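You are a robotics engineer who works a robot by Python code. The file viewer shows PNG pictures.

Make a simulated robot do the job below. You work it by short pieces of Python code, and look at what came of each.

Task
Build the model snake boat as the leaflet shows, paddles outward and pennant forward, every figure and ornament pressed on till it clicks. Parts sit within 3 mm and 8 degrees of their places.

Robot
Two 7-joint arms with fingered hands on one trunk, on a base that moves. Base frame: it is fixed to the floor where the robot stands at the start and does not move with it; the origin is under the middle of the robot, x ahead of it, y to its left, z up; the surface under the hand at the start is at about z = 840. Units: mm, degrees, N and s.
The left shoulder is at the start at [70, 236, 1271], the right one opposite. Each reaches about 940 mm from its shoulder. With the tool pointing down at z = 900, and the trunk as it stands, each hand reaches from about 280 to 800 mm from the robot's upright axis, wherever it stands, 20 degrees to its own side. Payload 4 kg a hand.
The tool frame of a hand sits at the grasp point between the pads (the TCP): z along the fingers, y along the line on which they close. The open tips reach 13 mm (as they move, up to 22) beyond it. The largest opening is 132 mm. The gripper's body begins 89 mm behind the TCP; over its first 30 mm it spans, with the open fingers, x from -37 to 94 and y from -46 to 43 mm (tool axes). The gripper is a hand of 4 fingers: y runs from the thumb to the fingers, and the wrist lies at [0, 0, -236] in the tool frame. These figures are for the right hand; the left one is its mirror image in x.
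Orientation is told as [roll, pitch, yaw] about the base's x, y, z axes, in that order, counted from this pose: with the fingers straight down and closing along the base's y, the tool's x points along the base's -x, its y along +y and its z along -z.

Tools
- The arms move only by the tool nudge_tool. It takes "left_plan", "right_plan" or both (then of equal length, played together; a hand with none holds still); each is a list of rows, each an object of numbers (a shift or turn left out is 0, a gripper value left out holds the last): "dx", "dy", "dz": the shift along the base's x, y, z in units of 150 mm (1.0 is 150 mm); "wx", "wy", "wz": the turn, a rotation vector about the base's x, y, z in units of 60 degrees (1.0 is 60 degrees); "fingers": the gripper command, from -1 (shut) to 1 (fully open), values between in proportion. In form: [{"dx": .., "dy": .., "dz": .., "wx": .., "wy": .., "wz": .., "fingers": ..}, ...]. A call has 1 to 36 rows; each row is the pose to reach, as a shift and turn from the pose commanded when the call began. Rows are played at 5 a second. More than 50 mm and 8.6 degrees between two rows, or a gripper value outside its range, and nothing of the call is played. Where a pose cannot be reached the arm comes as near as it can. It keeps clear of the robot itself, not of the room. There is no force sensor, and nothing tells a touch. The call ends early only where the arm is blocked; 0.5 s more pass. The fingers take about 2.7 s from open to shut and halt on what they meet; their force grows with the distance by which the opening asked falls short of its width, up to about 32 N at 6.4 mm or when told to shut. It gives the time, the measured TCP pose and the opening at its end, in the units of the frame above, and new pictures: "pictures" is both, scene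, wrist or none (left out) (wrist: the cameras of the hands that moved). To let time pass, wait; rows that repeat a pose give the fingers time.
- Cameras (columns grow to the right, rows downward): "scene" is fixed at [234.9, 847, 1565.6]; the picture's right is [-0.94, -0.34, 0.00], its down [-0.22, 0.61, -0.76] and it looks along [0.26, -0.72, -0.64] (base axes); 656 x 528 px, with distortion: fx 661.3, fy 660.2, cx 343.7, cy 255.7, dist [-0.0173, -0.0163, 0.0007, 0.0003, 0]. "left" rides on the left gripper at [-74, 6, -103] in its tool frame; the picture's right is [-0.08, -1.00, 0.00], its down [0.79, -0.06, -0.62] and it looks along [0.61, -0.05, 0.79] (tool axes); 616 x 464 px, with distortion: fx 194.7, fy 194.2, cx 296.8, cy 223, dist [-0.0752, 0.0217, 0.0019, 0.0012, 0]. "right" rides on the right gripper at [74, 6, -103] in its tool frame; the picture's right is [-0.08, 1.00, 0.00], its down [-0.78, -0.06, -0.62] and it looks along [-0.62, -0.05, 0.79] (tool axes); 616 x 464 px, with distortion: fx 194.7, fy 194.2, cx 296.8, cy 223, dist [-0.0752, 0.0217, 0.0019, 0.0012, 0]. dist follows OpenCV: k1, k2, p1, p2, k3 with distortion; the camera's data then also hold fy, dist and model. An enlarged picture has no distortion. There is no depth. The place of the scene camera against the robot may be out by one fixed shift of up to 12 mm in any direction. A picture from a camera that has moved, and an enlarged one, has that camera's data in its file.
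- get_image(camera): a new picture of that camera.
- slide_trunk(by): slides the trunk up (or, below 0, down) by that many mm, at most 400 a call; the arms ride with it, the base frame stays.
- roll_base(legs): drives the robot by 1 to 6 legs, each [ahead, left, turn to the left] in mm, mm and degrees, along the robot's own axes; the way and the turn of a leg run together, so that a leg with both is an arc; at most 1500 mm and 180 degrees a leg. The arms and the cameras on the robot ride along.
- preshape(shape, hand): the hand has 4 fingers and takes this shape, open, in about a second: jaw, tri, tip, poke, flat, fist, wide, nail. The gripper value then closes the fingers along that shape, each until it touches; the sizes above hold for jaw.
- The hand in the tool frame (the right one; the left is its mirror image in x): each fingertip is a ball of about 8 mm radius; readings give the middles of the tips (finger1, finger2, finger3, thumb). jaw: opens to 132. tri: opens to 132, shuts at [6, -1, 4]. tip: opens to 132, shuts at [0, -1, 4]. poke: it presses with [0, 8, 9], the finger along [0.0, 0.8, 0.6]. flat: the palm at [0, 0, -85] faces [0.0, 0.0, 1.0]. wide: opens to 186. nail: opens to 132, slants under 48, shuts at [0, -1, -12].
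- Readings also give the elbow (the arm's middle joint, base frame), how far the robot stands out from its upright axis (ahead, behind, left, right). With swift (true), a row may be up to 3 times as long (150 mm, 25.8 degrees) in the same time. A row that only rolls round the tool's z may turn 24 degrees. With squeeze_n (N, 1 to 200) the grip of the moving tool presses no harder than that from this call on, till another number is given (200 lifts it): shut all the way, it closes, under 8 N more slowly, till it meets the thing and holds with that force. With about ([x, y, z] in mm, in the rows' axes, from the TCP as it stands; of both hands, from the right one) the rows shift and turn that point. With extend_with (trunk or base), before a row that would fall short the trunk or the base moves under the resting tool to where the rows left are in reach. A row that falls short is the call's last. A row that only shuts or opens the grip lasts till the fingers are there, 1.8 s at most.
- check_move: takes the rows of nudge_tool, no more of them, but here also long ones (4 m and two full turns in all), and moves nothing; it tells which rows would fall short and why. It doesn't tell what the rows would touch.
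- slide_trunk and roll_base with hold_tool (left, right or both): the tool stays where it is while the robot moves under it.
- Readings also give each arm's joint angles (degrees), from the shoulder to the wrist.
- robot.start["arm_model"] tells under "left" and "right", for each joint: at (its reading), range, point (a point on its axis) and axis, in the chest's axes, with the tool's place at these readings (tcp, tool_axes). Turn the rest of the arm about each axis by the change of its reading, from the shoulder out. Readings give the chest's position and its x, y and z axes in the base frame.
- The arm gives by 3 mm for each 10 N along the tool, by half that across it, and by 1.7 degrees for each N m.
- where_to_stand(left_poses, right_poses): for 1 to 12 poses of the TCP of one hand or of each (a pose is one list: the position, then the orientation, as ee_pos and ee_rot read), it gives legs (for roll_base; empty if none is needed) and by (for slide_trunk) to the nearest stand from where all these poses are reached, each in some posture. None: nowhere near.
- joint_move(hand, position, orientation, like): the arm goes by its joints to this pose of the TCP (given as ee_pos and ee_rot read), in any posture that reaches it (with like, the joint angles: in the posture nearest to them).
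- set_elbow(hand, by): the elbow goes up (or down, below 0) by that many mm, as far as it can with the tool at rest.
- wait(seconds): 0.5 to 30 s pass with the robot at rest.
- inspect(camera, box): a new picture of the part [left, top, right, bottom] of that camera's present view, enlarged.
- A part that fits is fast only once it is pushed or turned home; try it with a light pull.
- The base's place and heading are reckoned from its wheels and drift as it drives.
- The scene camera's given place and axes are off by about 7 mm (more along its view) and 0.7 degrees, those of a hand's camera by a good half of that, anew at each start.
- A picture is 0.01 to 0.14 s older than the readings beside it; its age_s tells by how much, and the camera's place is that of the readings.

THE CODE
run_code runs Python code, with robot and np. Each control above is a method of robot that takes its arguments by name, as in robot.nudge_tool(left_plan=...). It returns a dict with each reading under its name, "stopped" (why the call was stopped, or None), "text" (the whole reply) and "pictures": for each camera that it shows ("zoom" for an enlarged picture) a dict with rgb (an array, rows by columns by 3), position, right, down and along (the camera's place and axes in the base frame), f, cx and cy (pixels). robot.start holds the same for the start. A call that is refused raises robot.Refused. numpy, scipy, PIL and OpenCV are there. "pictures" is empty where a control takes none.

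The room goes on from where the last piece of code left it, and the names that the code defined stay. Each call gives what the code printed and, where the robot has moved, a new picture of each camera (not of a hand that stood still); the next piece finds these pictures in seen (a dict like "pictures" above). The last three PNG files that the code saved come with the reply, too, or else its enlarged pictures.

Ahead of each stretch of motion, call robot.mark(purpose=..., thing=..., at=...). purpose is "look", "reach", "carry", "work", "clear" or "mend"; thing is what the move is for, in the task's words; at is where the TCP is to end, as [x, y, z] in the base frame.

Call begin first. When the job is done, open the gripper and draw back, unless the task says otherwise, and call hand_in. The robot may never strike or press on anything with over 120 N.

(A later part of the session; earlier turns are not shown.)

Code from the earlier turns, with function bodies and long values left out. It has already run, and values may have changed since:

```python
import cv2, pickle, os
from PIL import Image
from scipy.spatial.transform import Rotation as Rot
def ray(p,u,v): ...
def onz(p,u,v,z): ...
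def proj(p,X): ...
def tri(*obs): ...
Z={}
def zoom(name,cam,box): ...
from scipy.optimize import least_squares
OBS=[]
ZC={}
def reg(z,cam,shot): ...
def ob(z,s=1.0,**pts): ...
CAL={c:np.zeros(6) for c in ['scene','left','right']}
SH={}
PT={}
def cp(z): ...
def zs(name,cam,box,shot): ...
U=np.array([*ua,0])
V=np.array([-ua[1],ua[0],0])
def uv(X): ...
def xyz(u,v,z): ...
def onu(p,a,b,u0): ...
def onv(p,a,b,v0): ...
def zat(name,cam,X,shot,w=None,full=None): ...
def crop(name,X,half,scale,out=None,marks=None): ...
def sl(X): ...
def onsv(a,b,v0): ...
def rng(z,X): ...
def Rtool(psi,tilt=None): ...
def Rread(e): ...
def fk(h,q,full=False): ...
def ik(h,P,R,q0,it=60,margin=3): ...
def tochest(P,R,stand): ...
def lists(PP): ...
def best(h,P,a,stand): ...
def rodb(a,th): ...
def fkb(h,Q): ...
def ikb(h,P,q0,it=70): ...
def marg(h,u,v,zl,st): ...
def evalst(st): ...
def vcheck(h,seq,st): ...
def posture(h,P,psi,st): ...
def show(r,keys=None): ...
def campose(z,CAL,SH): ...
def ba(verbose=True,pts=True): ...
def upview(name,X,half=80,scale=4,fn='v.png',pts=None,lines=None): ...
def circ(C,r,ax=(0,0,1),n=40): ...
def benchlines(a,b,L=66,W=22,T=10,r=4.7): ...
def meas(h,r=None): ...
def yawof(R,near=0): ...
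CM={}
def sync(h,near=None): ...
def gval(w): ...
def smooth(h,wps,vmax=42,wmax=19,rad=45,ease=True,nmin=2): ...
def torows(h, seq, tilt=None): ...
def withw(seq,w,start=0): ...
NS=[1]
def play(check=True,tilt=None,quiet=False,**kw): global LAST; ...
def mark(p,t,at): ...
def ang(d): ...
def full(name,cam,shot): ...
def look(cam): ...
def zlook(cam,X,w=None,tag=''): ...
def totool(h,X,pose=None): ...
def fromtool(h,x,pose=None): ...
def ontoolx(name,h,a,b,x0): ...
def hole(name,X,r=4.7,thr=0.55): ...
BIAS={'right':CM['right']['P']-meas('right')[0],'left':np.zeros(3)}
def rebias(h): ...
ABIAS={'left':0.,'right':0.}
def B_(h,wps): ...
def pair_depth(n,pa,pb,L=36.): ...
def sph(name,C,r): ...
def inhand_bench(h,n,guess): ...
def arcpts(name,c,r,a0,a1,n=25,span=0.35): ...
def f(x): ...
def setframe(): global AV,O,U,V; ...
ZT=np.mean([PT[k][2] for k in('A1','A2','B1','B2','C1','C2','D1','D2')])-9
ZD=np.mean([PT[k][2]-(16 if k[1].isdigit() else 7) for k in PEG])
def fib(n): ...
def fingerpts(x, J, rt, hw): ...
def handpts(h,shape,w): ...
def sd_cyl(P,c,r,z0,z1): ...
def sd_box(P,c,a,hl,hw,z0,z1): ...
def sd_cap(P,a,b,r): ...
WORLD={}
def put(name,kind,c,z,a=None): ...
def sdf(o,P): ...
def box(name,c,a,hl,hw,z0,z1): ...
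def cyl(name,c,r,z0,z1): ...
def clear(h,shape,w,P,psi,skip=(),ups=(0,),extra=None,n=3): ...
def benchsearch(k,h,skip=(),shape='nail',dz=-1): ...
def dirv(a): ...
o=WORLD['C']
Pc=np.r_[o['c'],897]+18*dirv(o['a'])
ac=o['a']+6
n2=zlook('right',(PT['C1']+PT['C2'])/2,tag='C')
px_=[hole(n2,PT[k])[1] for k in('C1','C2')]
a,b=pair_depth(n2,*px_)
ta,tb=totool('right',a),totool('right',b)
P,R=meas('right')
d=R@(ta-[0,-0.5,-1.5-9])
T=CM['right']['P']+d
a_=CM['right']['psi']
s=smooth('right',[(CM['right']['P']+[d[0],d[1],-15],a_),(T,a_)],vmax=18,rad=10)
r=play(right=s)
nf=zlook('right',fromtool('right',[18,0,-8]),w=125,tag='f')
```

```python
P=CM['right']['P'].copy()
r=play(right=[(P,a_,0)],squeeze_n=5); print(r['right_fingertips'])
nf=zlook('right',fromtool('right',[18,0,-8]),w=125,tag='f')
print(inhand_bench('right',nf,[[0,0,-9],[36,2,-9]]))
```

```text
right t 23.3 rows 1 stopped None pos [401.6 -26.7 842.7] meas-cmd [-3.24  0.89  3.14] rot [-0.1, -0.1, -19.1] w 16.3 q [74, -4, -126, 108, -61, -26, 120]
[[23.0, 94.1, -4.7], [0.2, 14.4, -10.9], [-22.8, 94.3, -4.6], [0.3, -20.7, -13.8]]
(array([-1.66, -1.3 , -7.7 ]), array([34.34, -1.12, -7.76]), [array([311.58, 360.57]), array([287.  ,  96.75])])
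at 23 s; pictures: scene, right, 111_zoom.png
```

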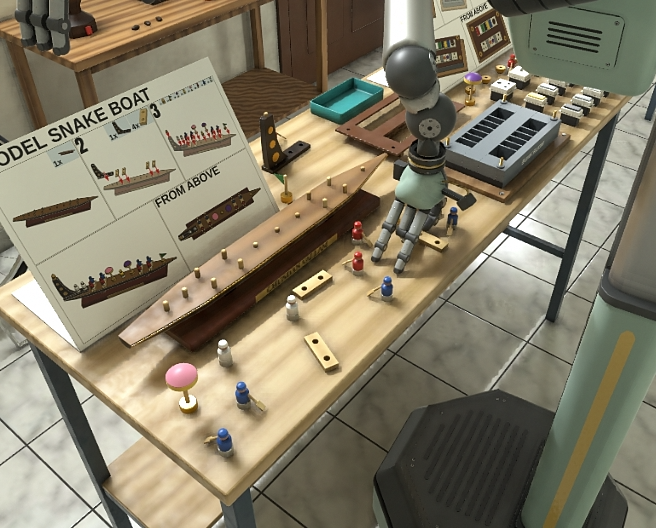

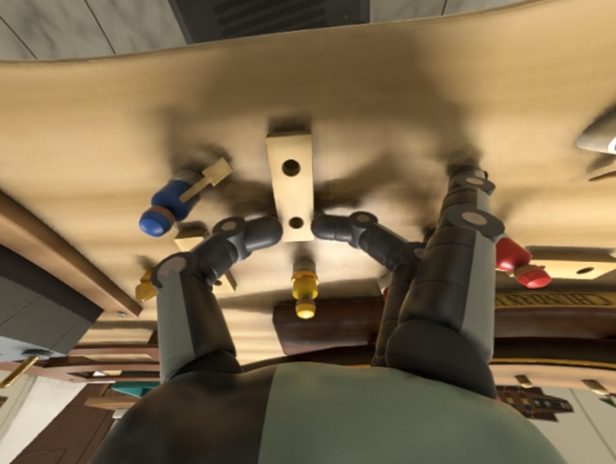

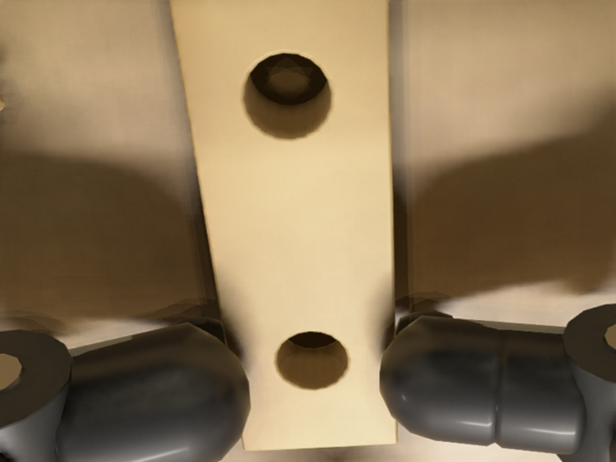

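```python
c3=(PT['P3f']+PT['P3n'])/2
mark('carry','bench',PT['P4f']-[0,0,10])
r=play(right=[(P+[0,0,z],a_) for z in (8,16,24,32)]); print(r['right_fingertips'])
nf=zlook('right',fromtool('right',[18,0,-8]),w=150,tag='f')
```

```text
right t 24.5 rows 4 stopped None pos [402.  -29.1 871.8] meas-cmd [-2.84 -1.51  0.24] rot [-0.2, -0.1, -19.0] w 15.3 q [76, -4, -123, 113, -65, -25, 124]
[[22.6, 90.3, -3.4], [0.2, 14.4, -10.9], [-23.2, 83.0, 0.2], [0.7, -19.3, -12.7]]
at 25 s; pictures: scene, right, 116_zoom.png
```

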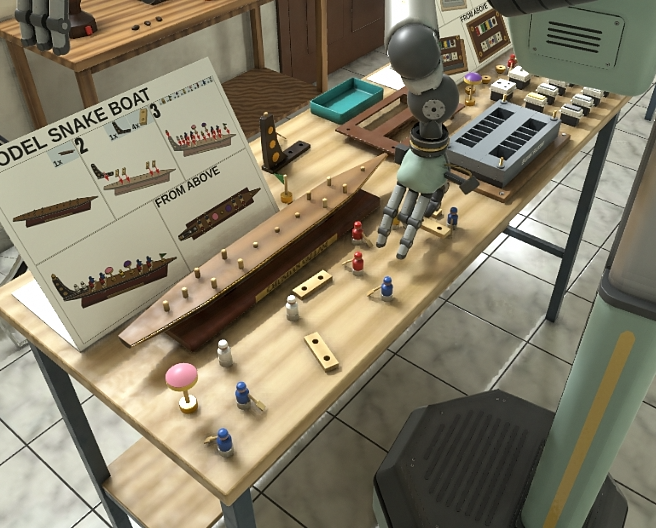

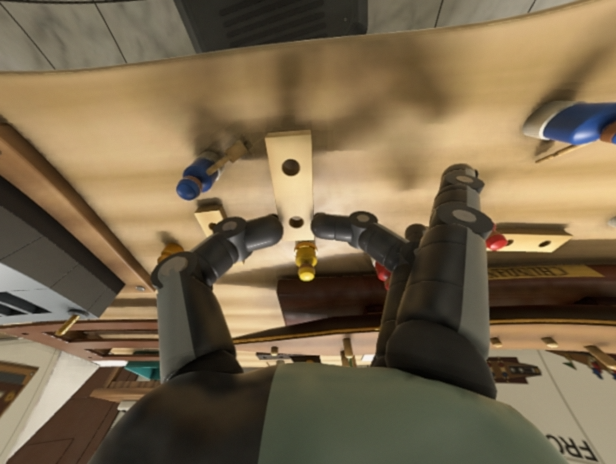

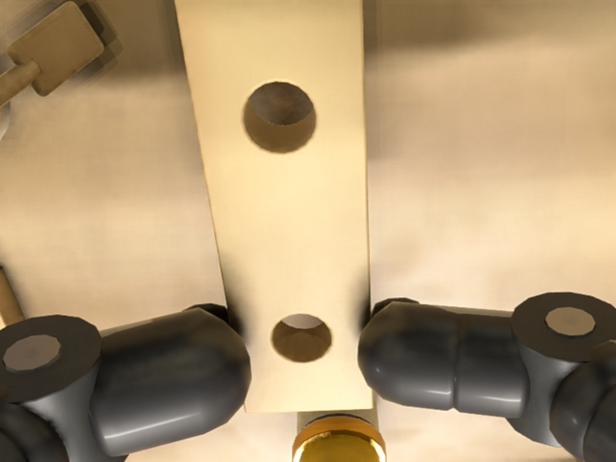

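```python
def rgbmask(name,grow=4):
    im=cv2.GaussianBlur(Z[name]['rgb'],(0,0),1.5).astype(int); mx=im.max(2); mn=im.min(2)
    m=((mx-mn<16+0.06*mx)&(mx<125)).astype(np.uint8); m=cv2.morphologyEx(m,cv2.MORPH_OPEN,np.ones((9,9),np.uint8))
    return cv2.dilate(m,np.ones((2*grow+1,2*grow+1),np.uint8))>0
def seg(a,b,n=8,t0=.08,t1=.92): t=np.linspace(t0,t1,n)[:,None]; return np.array(a)*(1-t)+np.array(b)*t
def frame_ax(ax,C,o):
    ax=np.array(ax,float); ax/=np.linalg.norm(ax); e=o-C; e=e-ax*(e@ax); dd=np.linalg.norm(e); e/=dd; return ax,e,np.cross(ax,e),dd
def arc(C,r,ax,o,a0,a1,n=12):
    ax,e,f,dd=frame_ax(ax,C,o); t=np.radians(np.linspace(a0,a1,n)); return C+r*(np.outer(np.cos(t),e)+np.outer(np.sin(t),f))
def sides(C0,C1,r,o,n=6):
    ax,e,f,dd=frame_ax(C1-C0,C0,o); c=min(r/dd,.99); s=np.sqrt(1-c*c)
    return [seg(C0+r*(c*e+k*s*f),C1+r*(c*e+k*s*f),n) for k in(1,-1)]
UP=np.array([0,0,1.])
def pegmodel(T,o,h,ax=UP):
    L=[arc(T,2.55,ax,o,0,330,12)]+sides(T-ax*1.7,T-ax*max(h-1,3),4,o,5 if h>10 else 3)+[arc(T-ax*1.5,4,ax,o,-80,80,7)]
    return L
def efit(name,model,x0,prior,search=(10,6,4,3),mask=True,minG=2.0,show=None,view=None,keep=None):
    p=cp(name); im=cv2.GaussianBlur(Z[name]['rgb'].astype(np.float32),(0,0),0.9); Hh,W=im.shape[:2]
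    M=rgbmask(name) if mask is True else (mask if mask is not False else np.zeros((Hh,W),bool)); x=np.array(x0,float); x0=x.copy(); o=p['position']
    for S_ in search:
        L=model(x,o); q=[np.atleast_2d(proj(p,l)) for l in L]; tg=np.vstack([np.gradient(a,axis=0) for a in q]); q=np.vstack(q)
        nr=np.c_[-tg[:,1],tg[:,0]]; nr/=np.linalg.norm(nr,axis=1)[:,None]+1e-9
        t=np.arange(-S_-1,S_+1.01,.5); G=(q[:,None]+nr[:,None]*t[None,:,None]).astype(np.float32)
        v=cv2.remap(im,G[...,0],G[...,1],cv2.INTER_LINEAR,borderMode=cv2.BORDER_REPLICATE); g=np.linalg.norm(np.gradient(v,.5,axis=1),axis=2)
        gw=g*np.exp(-.5*(t/S_)**2); k=np.clip(gw[:,1:-1].argmax(1)+1,1,len(t)-2); i=np.arange(len(q))
        den=g[i,k-1]-2*g[i,k]+g[i,k+1]; off=t[k]+.5*np.clip(.5*(g[i,k-1]-g[i,k+1])/np.where(den<-1e-6,den,-1e9),-1,1)
        E=q+nr*off[:,None]; ok=(g[i,k]>minG)&(abs(off)<S_+.3)&(q[:,0]>4)&(q[:,0]<W-5)&(q[:,1]>4)&(q[:,1]<Hh-5)
        ok&=~M[np.clip(q[:,1].astype(int),0,Hh-1),np.clip(q[:,0].astype(int),0,W-1)]
        if keep is not None: ok&=keep(q)
        def f(x):
            qq=proj(p,np.vstack(model(x,o))); return np.r_[((qq-E)*nr).sum(1)[ok],(x-x0)/prior]
        s=least_squares(f,x,loss='cauchy',f_scale=max(.8,S_/4),x_scale=np.minimum(prior,1.)); x=s.x
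    r=s.fun[:ok.sum()]; info='n=%d/%d med=%.2f inl=%.2f'%(ok.sum(),len(ok),np.median(abs(r)) if len(r) else -1,np.mean(abs(r)<1.5) if len(r) else 0)
    if show: overlay(name,model(x,o),show,E[ok],view)
    return x,info
def overlay(name,L,fn,E=None,view=None,sc=None):
    p=cp(name); im=Z[name]['rgb']; Hh,W=im.shape[:2]; l,t,r_,b=view or (0,0,W,Hh); l,t,r_,b=[int(v) for v in(max(l,0),max(t,0),min(r_,W),min(b,Hh))]
    sc=sc or min(5,1000/max(r_-l,b-t)); out=cv2.resize(im[t:b,l:r_],None,fx=sc,fy=sc,interpolation=cv2.INTER_CUBIC); T=lambda a:(np.atleast_2d(a)-[l,t]+.5)*sc-.5
    for a in L: cv2.polylines(out,[np.round(T(proj(p,a))*16).astype(np.int32)],False,(0,255,0),1,cv2.LINE_AA,4)
    if E is not None:
        for e in T(E): cv2.circle(out,(int(round(e[0])),int(round(e[1]))),1,(255,0,255),-1)
    if fn: Image.fromarray(out).save(fn)
    return out
def benchmodel(x,o):
    # x: centre of top face, yaw, roll about long axis, pitch
    R=Rot.from_euler('ZYX',[x[3],x[5],x[4]],degrees=True).as_matrix(); c=x[:3]; P=lambda a,b,z=0:c+R@[a,b,z]
    return [seg(P(-33,11),P(33,11),20),seg(P(-33,-11),P(33,-11),20),seg(P(33,-11),P(33,11),7),seg(P(-33,-11),P(-33,11),7),circ(P(18,0),4.65,R[:,2],21)[:-1],circ(P(-18,0),4.65,R[:,2],21)[:-1]]
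P,R=meas('right'); x,info=efit(nf,benchmodel,np.r_[fromtool('right',[16.3,-1.2,-7.7]),yawof(R),0,0],[3,3,3,5,8,8],show='v1.png'); print(totool('right',x[:3]),x[3]-yawof(R),x[4:],info)
HB=dict(c=totool('right',x[:3]),da=x[3]-yawof(R))
c4=(PT['P4f']+PT['P4n'])/2; a_=AV-HB['da']; T=np.r_[c4[:2],0]-Rtool(a_)@HB['c']; T[2]=936; print(T)
s=smooth('right',B_('right',[(P+[5,0,65],yawof(R)),(T+[0,0,8],a_),(T,a_)]),vmax=32,rad=30)
r=play(right=s); print(r['right_fingertips'])
```

```text
[16.82 -2.29 -6.74] 0.016781866150928693 [ 1.22 -1.61] n=79/94 med=0.68 inl=0.80
[577.57 -47.59 936.  ]
right t 26.7 rows 9 stopped None pos [578.1 -47.5 935.6] meas-cmd [-2.17 -0.21  0.6 ] rot [-0.2, 0.0, -19.0] w 15.3 q [88, 2, -115, 96, -65, -5, 102]
[[22.6, 90.3, -3.4], [0.2, 14.4, -10.9], [-23.2, 83.0, 0.2], [0.7, -19.3, -12.7]]
at 27 s; pictures: scene, right, v1.png
```

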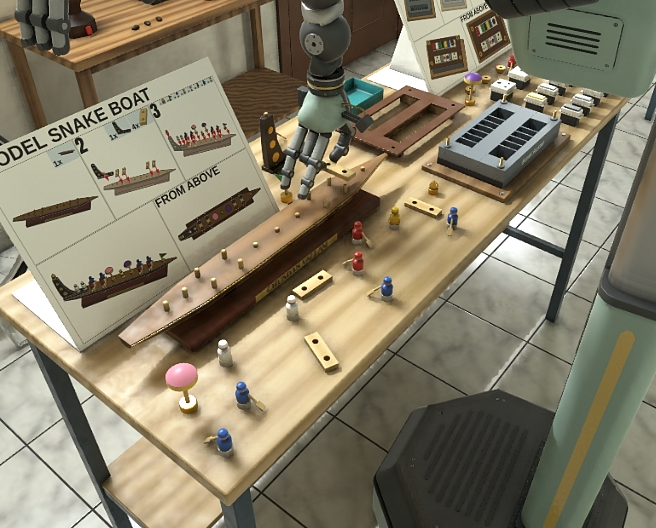

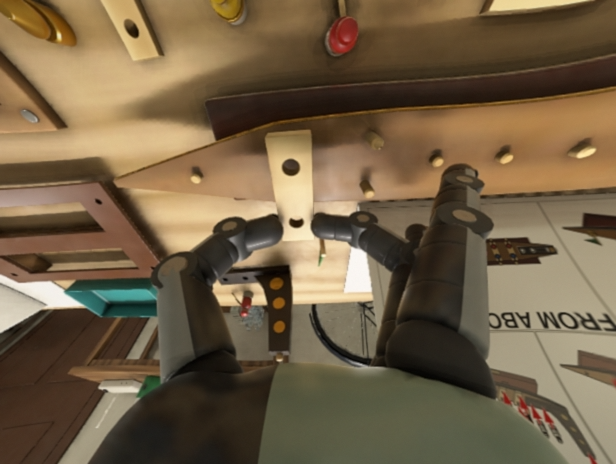

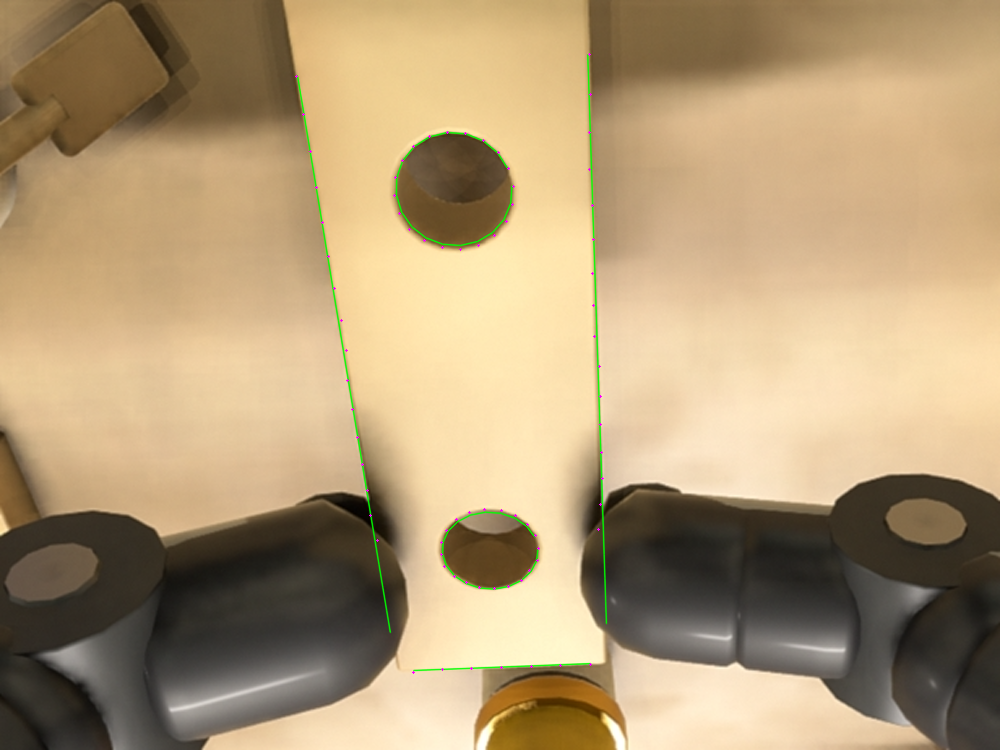

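```python
def pegfit(name,k,h=None,T0=None,fn=None,search=(12,7,4,3)):
    T=PT[k] if T0 is None else T0; h=h or (16 if k[1].isdigit() else 7)
    x,info=efit(name,lambda x,o:pegmodel(np.r_[x,T[2]],o,h),T[:2],np.array([4.,4.]),search=search)
    X=np.r_[x,T[2]]; p=cp(name); px=proj(p,X); L=pegmodel(X,p['position'],h); q=proj(p,np.vstack(L)); c=(q.min(0)+q.max(0))/2; hw=max((q.max(0)-q.min(0)).max()/2+12,35)
    im=overlay(name,L,None,view=(c[0]-hw,c[1]-hw,c[0]+hw,c[1]+hw),sc=4); im=cv2.resize(im,(300,300)); cv2.putText(im,k,(4,18),0,.6,(255,255,255),2)
    return X,px,info,im
def mosaic(ims,fn,cols=4):
    ims=list(ims)+[np.zeros_like(ims[0])]*(-len(ims)%cols if len(ims)>cols else 0)
    Image.fromarray(np.vstack([np.hstack(ims[i:i+cols]) for i in range(0,len(ims),cols)])).save(fn)
def localize(shot,prior=(1.5,1.5,1.5,.15,.15,.15)):
    obs=[o for o in OBS if ZC[o[0]][1]==shot and o[1] in PT]
    def f(s):
        r=[((proj(campose(z,CAL,{shot:s}),PT[k])-[u,v])/sg) for z,k,u,v,sg in obs]; return np.r_[np.concatenate(r),s/prior]
    s=least_squares(f,np.zeros(6),loss='soft_l1',f_scale=2); SH[shot]=s.x
    print('localize',shot,s.x,'res',{o[1]:np.round(s.fun[2*i:2*i+2]*o[4],1).tolist() for i,o in enumerate(obs)})
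def truepose(h):
    sh=h[0]+'m%d'%NS[0]; P,R=meas(h); s=SH.get(sh,np.zeros(6)); Rs=Rot.from_rotvec(np.radians(s[3:])).as_matrix(); c=np.array(Z[sh]['position'])
    return c+s[:3]+Rs@(P-c),Rs@R
def seepegs(h,keys,fn='v2.png',hs={}):
    ims=[]
    for k in keys:
        n=zlook(h,PT[k]-[0,0,3],tag=k); X,px,info,im=pegfit(n,k,hs.get(k)); ims.append(im); ob(n,2,**{k:tuple(px)}); print(k,(X-PT[k])[:2],info)
    mosaic(ims,fn); localize(ZC[n][1])
seepegs('right',['Ppen','P3n','P3f','Ppur','Pyel'])
nf=zlook('right',fromtool('right',[19,0,-7]),w=160,tag='f'); P,R=truepose('right')
x,info=efit(nf,benchmodel,np.r_[fromtool('right',HB['c'],(P,R)),yawof(R),0,0],[3,3,3,5,8,8],show='v1.png'); print(totool('right',x[:3],(P,R)),x[3]-yawof(R),x[4:],info,'uv',uv(x[:3]),x[3]-AV)
ns=zlook('scene',c4+[0,0,10])
xs_,info=efit(ns,benchmodel,x,[2,2,2,2,3,3],show='v3.png',view=(200,130,500,400)); print('scene',uv(xs_[:3]),xs_[3]-AV,xs_[4:],info)
```

```text
Ppen [-0.71 -0.5 ] n=24/25 med=0.72 inl=0.88
P3n [-0.16  0.57] n=28/29 med=0.73 inl=0.82
P3f [0.78 0.51] n=29/29 med=0.37 inl=0.79
Ppur [0.31 0.9 ] n=24/25 med=0.54 inl=0.92
Pyel [0.73 1.38] n=25/25 med=1.08 inl=0.80
localize rm13 [ 0.68 -0.34 -1.25 -0.02  0.03  0.12] res {'Ppen': [0.3, 1.1], 'P3n': [0.5, 1.1], 'P3f': [-1.4, -2.6], 'Ppur': [0.2, 0.4], 'Pyel': [0.2, -0.5]}
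[17.47 -1.47 -6.27] 0.06534020667501395 [ 0.58 -1.87] n=82/94 med=0.64 inl=0.84 uv [154.12   0.6  940.61] -0.020340613779410432
scene [154.49   0.73 941.64] 0.5017600842008072 [ 1.14 -0.44] n=76/94 med=0.16 inl=0.96
at 27 s; pictures: v2.png, v1.png, v3.png
```

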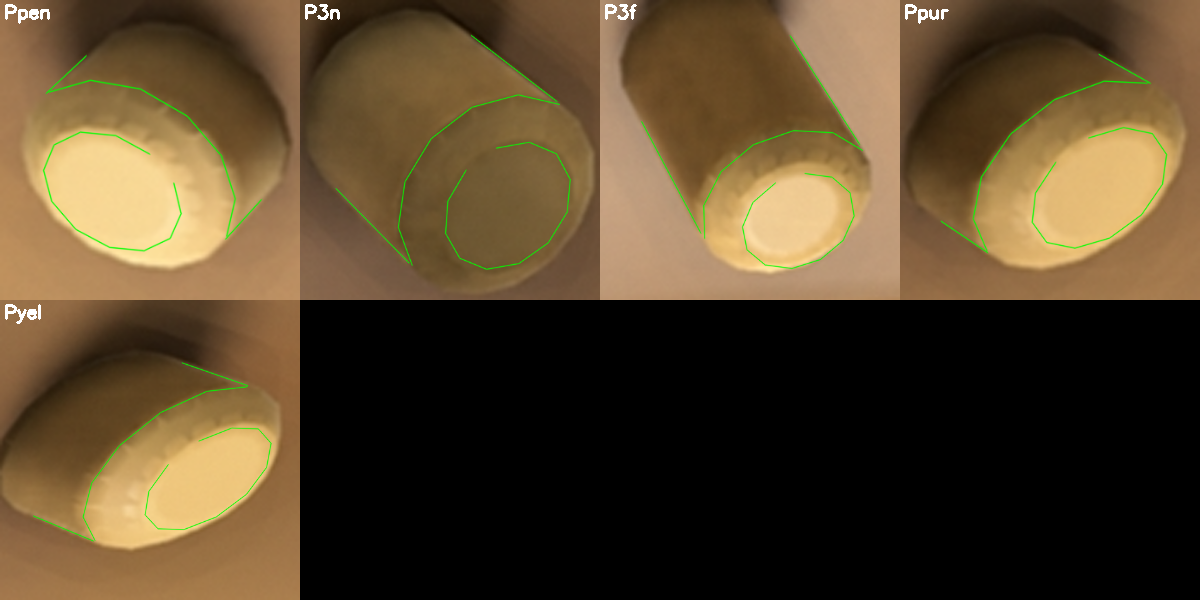

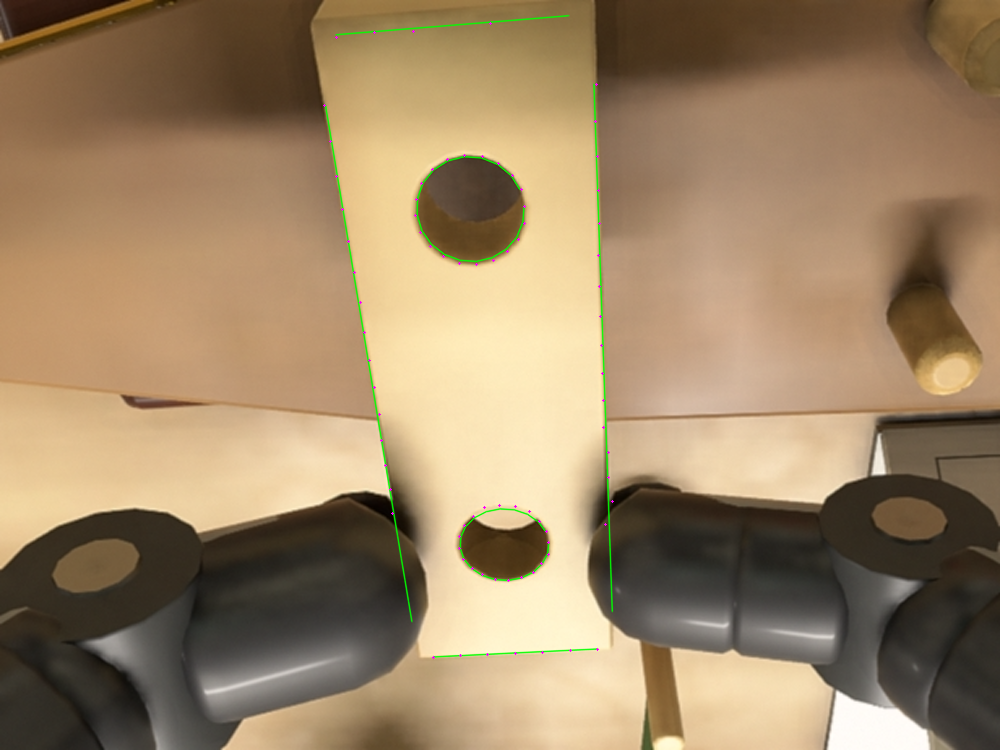

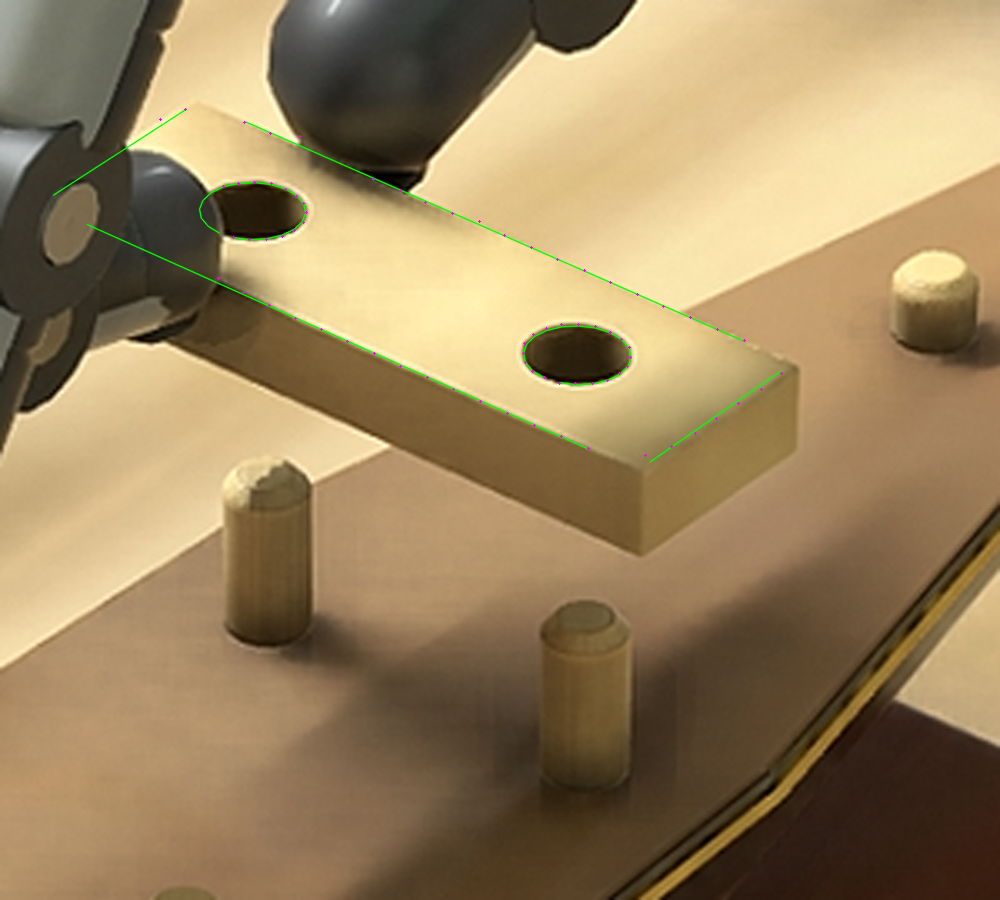

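```python
P=CM['right']['P']+0.95*U-0.6*V; a_=CM['right']['psi']-0.2
r=play(right=[(P-[0,0,z],a_) for z in (7,14,19,23,27,30)]); print(r['right_fingertips'])
nf=zlook('right',fromtool('right',[19,0,-7]),w=160,tag='f'); ns=zlook('scene',c4)
```

```text
right t 28.4 rows 6 stopped None pos [578.9 -46.2 905.6] meas-cmd [-0.5  1.8  0.6] rot [-0.2, -0.1, -19.0] w 15.3 q [85, 1, -118, 92, -62, -6, 100]
[[22.6, 90.3, -3.4], [0.2, 14.4, -10.9], [-23.2, 83.0, 0.2], [0.7, -19.3, -12.7]]
at 28 s; pictures: scene, right, 133_zoom.png, 135_zoom.png
```

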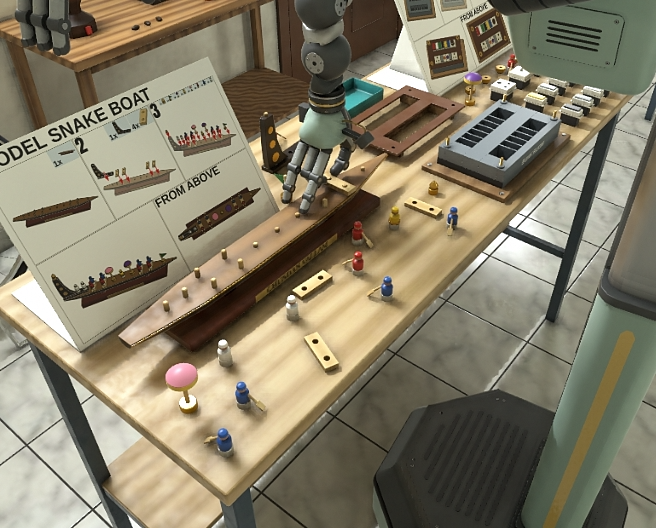

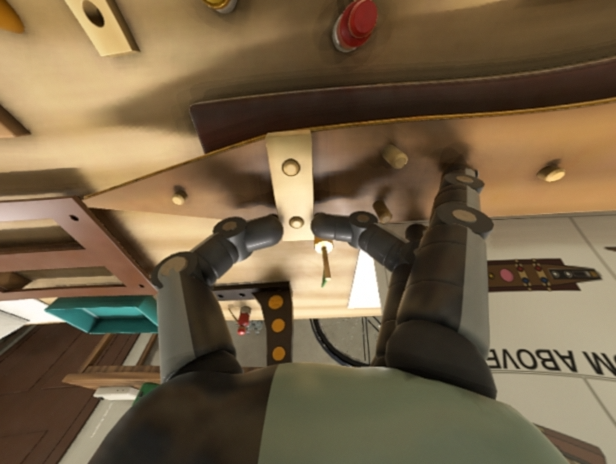

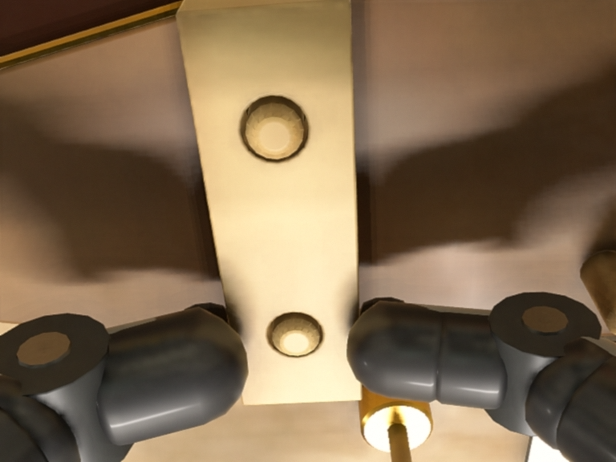

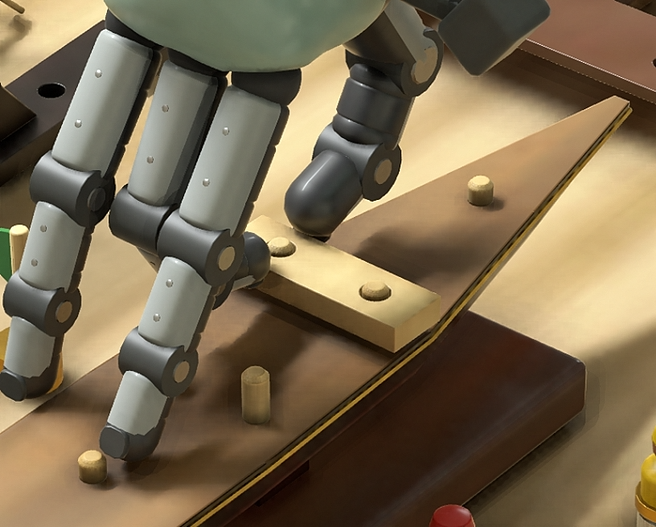

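```python
put('C','bench',c4,ZD,AV)
o=WORLD['D']
for al,da in((-24,10),(-23,9),(-22,9),(-22,10),(-21,11)):
    P=np.r_[o['c'],ZT]+al*dirv(o['a']); print(al,da,clear('right','nail',32,P,o['a']+da,skip=('D',),n=4))
Pd=np.r_[o['c'],897]-23*dirv(o['a']); ad=o['a']+9.5
P=CM['right']['P'].copy(); a_=CM['right']['psi']
mark('clear','bench',P+[0,0,30])
r=play(right=[(P,a_,33),(P+[0,0,10],a_,33),(P+[0,0,28],a_,33)],squeeze_n=200); print(r['right_fingertips'])
mark('reach','bench',[Pd[0],Pd[1],841])
s=smooth('right',B_('right',[(Pd+[0,0,40],ad),(Pd,ad)]),vmax=36,rad=35)
r=play(right=s); print(r['right_fingertips'])
```

```text
-24 10 [(6.9, 'Fin'), (10.8, 'Y'), (22.9, 'Bl4'), (43.8, 'swplate')]
-23 9 [(6.8, 'Fin'), (8.4, 'Y'), (23.8, 'Bl4'), (43.8, 'swplate')]
-22 9 [(5.8, 'Fin'), (7.4, 'Y'), (24.0, 'Bl4'), (43.8, 'swplate')]
-22 10 [(5.0, 'Fin'), (8.9, 'Y'), (23.2, 'Bl4'), (43.8, 'swplate')]
-21 11 [(3.2, 'Fin'), (9.3, 'Y'), (22.5, 'Bl4'), (43.9, 'swplate')]
right t 30.4 rows 3 stopped None pos [577.6 -47.9 934.6] meas-cmd [-1.8  0.1  1.6] rot [-0.1, -0.1, -19.0] w 32.7 q [88, 3, -116, 96, -64, -5, 102]
[[22.8, 101.7, -11.3], [0.0, 24.0, -11.2], [-23.2, 100.3, -9.6], [-1.2, -26.0, -12.6]]
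right t 32.5 rows 8 stopped None pos [ 395.2 -104.7  897.4] meas-cmd [-2.39  0.09  1.4 ] rot [-0.1, -0.2, -6.8] w 32.7 q [81, 8, -126, 125, -63, -28, 110]
[[22.8, 101.7, -11.3], [0.0, 24.0, -11.2], [-23.2, 100.3, -9.6], [-1.2, -26.0, -12.6]]
at 32 s; pictures: scene, right
```

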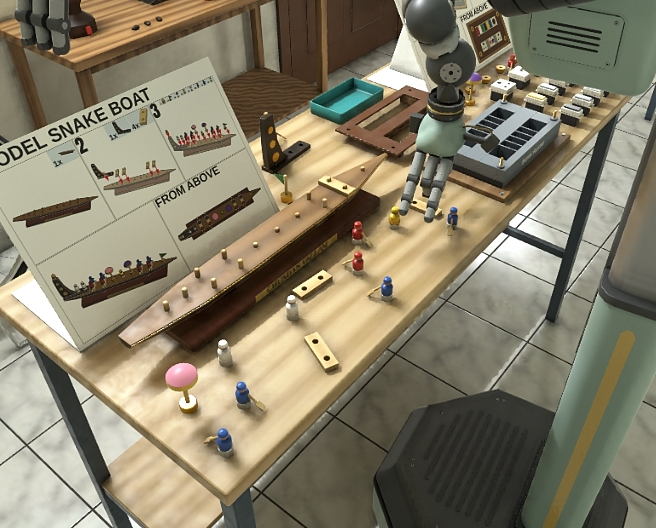

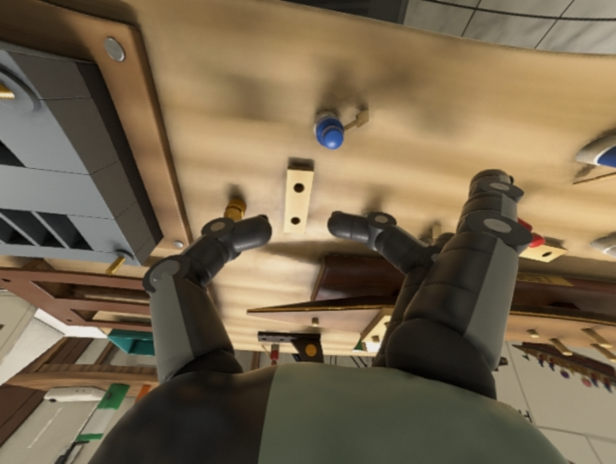

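```python
def benchsee(h,o,z,fn='v1.png',w=None,prior=(4,4,4,5,.5,.5)):
    c=np.r_[o['c'],z]; n=zlook(h,c,w=w,tag='b')
    x,info=efit(n,benchmodel,np.r_[c,o['a'],0,0],np.array(prior,float),search=(20,12,6,4,3),show=fn); print('bench',x,info); return x
x=benchsee('right',WORLD['D'],ZT+9)
P,R=meas('right'); g=x[:3]-23*dirv(x[3]); print(totool('right',g))
d=g-fromtool('right',[0,-0.8,-0.7-9]); print(d)
if np.linalg.norm(d[:2])<4:
    T=CM['right']['P']+d; a_=CM['right']['psi']
    s=smooth('right',[(CM['right']['P']+[d[0],d[1],-12],a_),(T,a_)],vmax=18,rad=10)
    r=play(right=s); r=play(right=[(T,a_,0)],squeeze_n=5); print(r['right_fingertips'])
    nf=zlook('right',fromtool('right',[-15,0,-8]),w=125,tag='f')
```

```text
bench [ 418.32 -113.71  847.25  -16.31   -0.27   -1.86] n=92/94 med=0.61 inl=0.84
[-1.17 -2.33 50.16]
[  1.17  -1.78 -59.86]
right t 33.9 rows 5 stopped None pos [ 396.9 -106.7  836.3] meas-cmd [-1.87 -0.13  0.16] rot [0.0, -0.2, -6.8] w 33.4 q [73, 10, -128, 116, -59, -33, 99]
right t 34.6 rows 1 stopped None pos [ 396.8 -107.   836.3] meas-cmd [-1.97 -0.43  0.16] rot [0.0, -0.2, -6.8] w 24.3 q [73, 10, -128, 116, -59, -33, 99]
[[22.8, 101.7, -11.3], [-0.3, 17.8, -10.8], [-23.2, 100.3, -9.6], [0.2, -20.6, -13.0]]
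at 35 s; pictures: scene, right, v1.png
```

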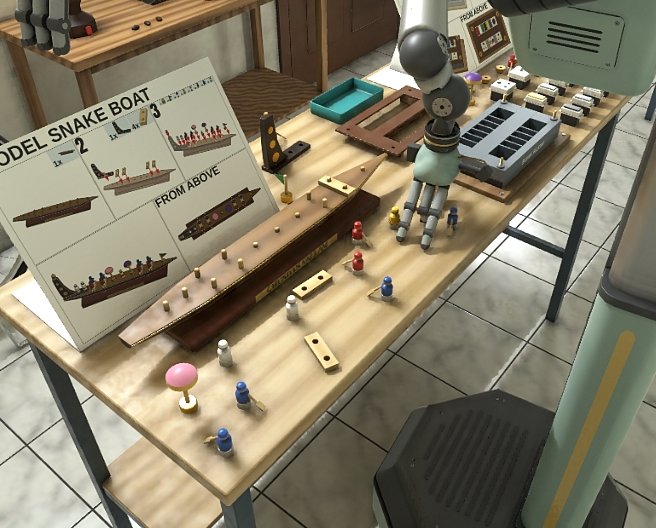

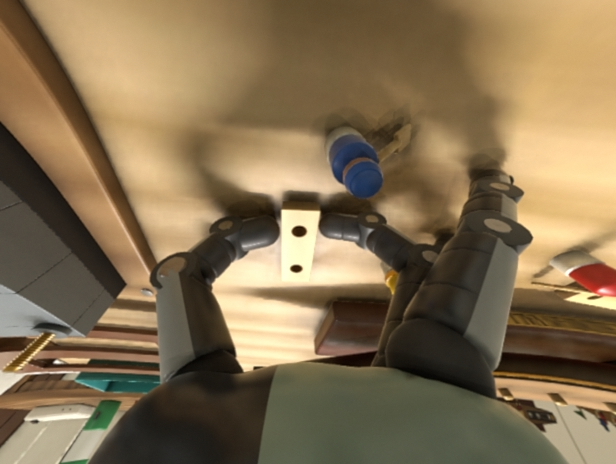

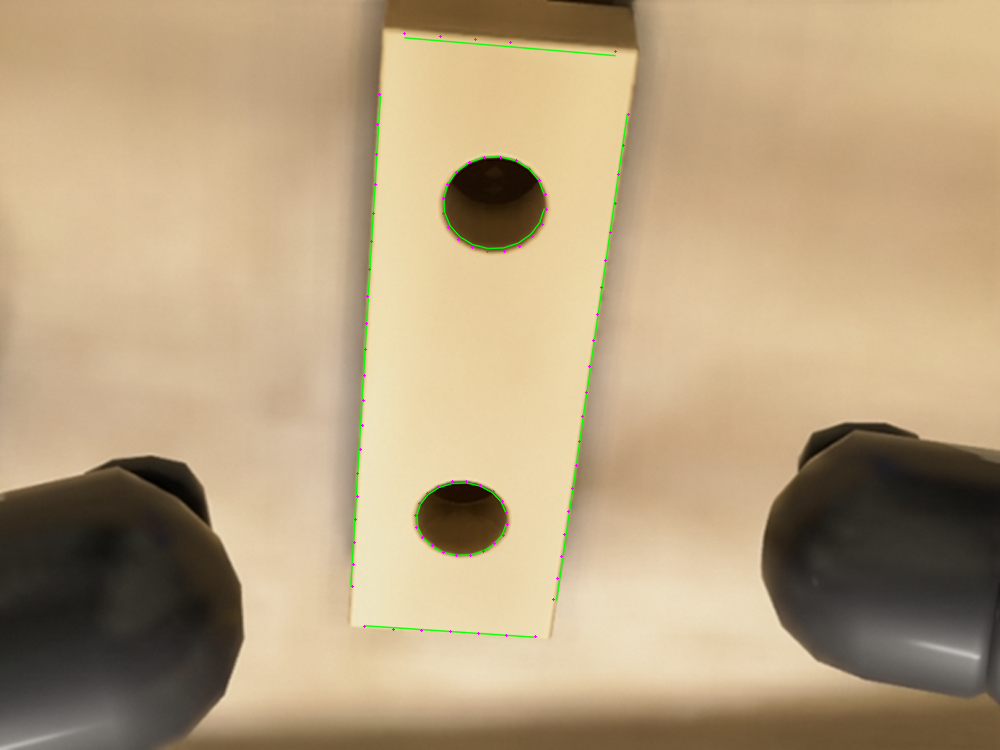

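```python
print(inhand_bench('right',nf,[[-41,-7,-9],[-5,-1,-9]]))
print(inhand_bench('right','rm16zb',[[0,0,0]]) if False else '')
for sh,n in (('rm16','rm16zb'),):
    px_=[hole(n,np.r_[x[:3]+s_*18*dirv(x[3])])[1] for s_ in(1,-1)]; print(pair_depth(n,*px_))
overlay(nf,[],'v1.png')
```

```text
(array([-38.35,  -5.  , -14.53]), array([ -2.64,  -0.4 , -14.65]), [array([282.64, 370.66]), array([296.57, 191.54])])

(array([ 434.53, -118.49,  849.1 ]), array([ 399.96, -108.43,  849.1 ]))
at 35 s; pictures: v1.png
```

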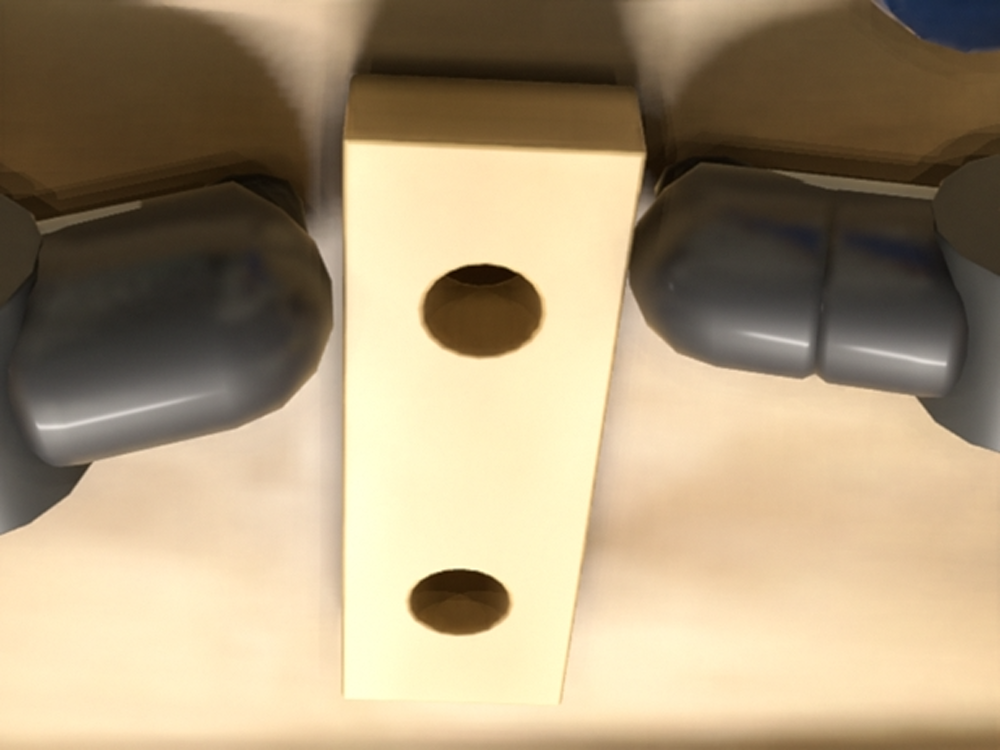

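```python
P=CM['right']['P']+[0,0,2]; a_=CM['right']['psi']
r=play(right=[(P,a_,0)]*4); print(r['right_fingertips'])
nf=zlook('right',fromtool('right',[-15,0,-8]),w=125,tag='f')
print(inhand_bench('right',nf,[[-39,-3,-12],[-3,-1,-12]]))
```

```text
right t 35.8 rows 4 stopped None pos [ 396.1 -105.3  840.8] meas-cmd [-2.67  1.27  2.66] rot [0.6, -0.1, -6.9] w 18.0 q [73, 11, -127, 117, -59, -33, 99]
[[23.1, 93.6, -5.0], [0.4, 15.6, -11.4], [-22.7, 94.0, -4.8], [-0.8, -20.5, -11.9]]
(array([-44.03,  -4.54,  -7.15]), array([-8.18, -1.18, -7.18]), [array([289.34, 356.53]), array([293.71, 185.43])])
at 36 s; pictures: scene, right, 154_zoom.png
```

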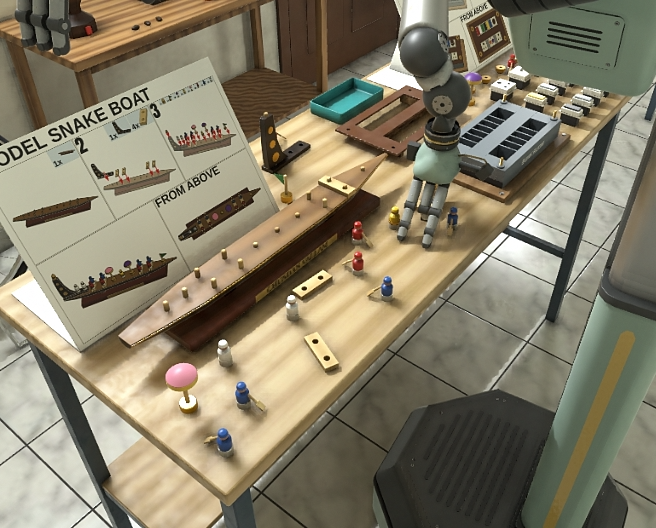

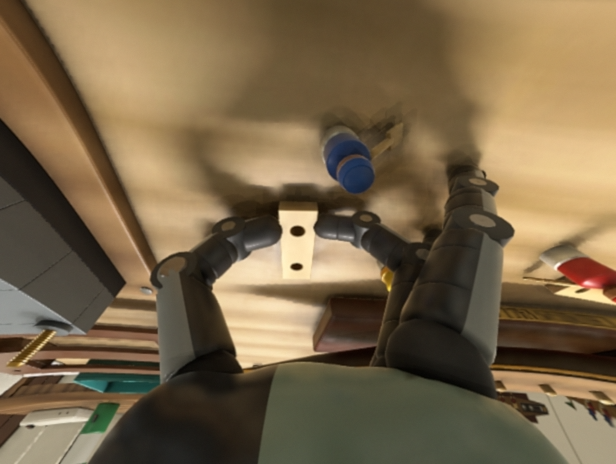

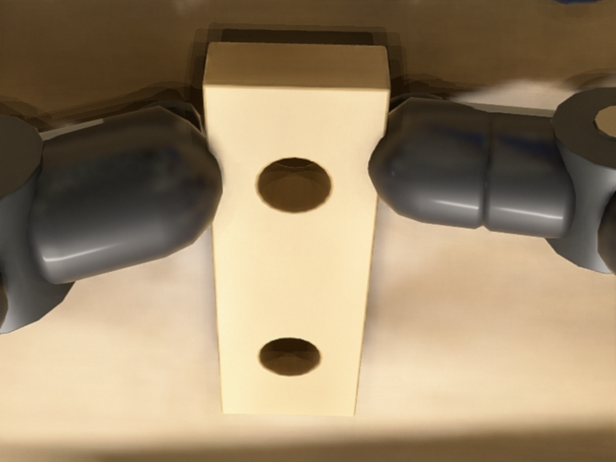

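```python
mark('carry','bench',PT['P3n']-[0,0,6])
r=play(right=[(P+[0,0,z],a_) for z in (8,16,24,32)]); print(r['right_fingertips'])
nf=zlook('right',fromtool('right',[-18,0,-8]),w=125,tag='f'); P,R=meas('right')
x,info=efit(nf,benchmodel,np.r_[fromtool('right',[-25,-2,-7.5]),yawof(R)-3,0,0],np.array([3,3,3,5,8,8.]),search=(20,12,6,4,3),show='v1.png'); print(totool('right',x[:3]),x[3]-yawof(R),x[4:],info)
```

```text
right t 37.1 rows 4 stopped None pos [ 396.  -107.1  871. ] meas-cmd [-2.77 -0.53  0.86] rot [-0.2, -0.1, -6.8] w 18.0 q [76, 11, -125, 121, -64, -31, 104]
[[22.5, 82.0, 1.5], [0.4, 15.6, -11.4], [-23.1, 84.9, 0.5], [-0.8, -20.5, -11.9]]
[-22.27  -2.49 -10.2 ] -5.283983868230456 [0.86 0.64] n=81/94 med=0.47 inl=0.85
at 37 s; pictures: scene, right, v1.png
```

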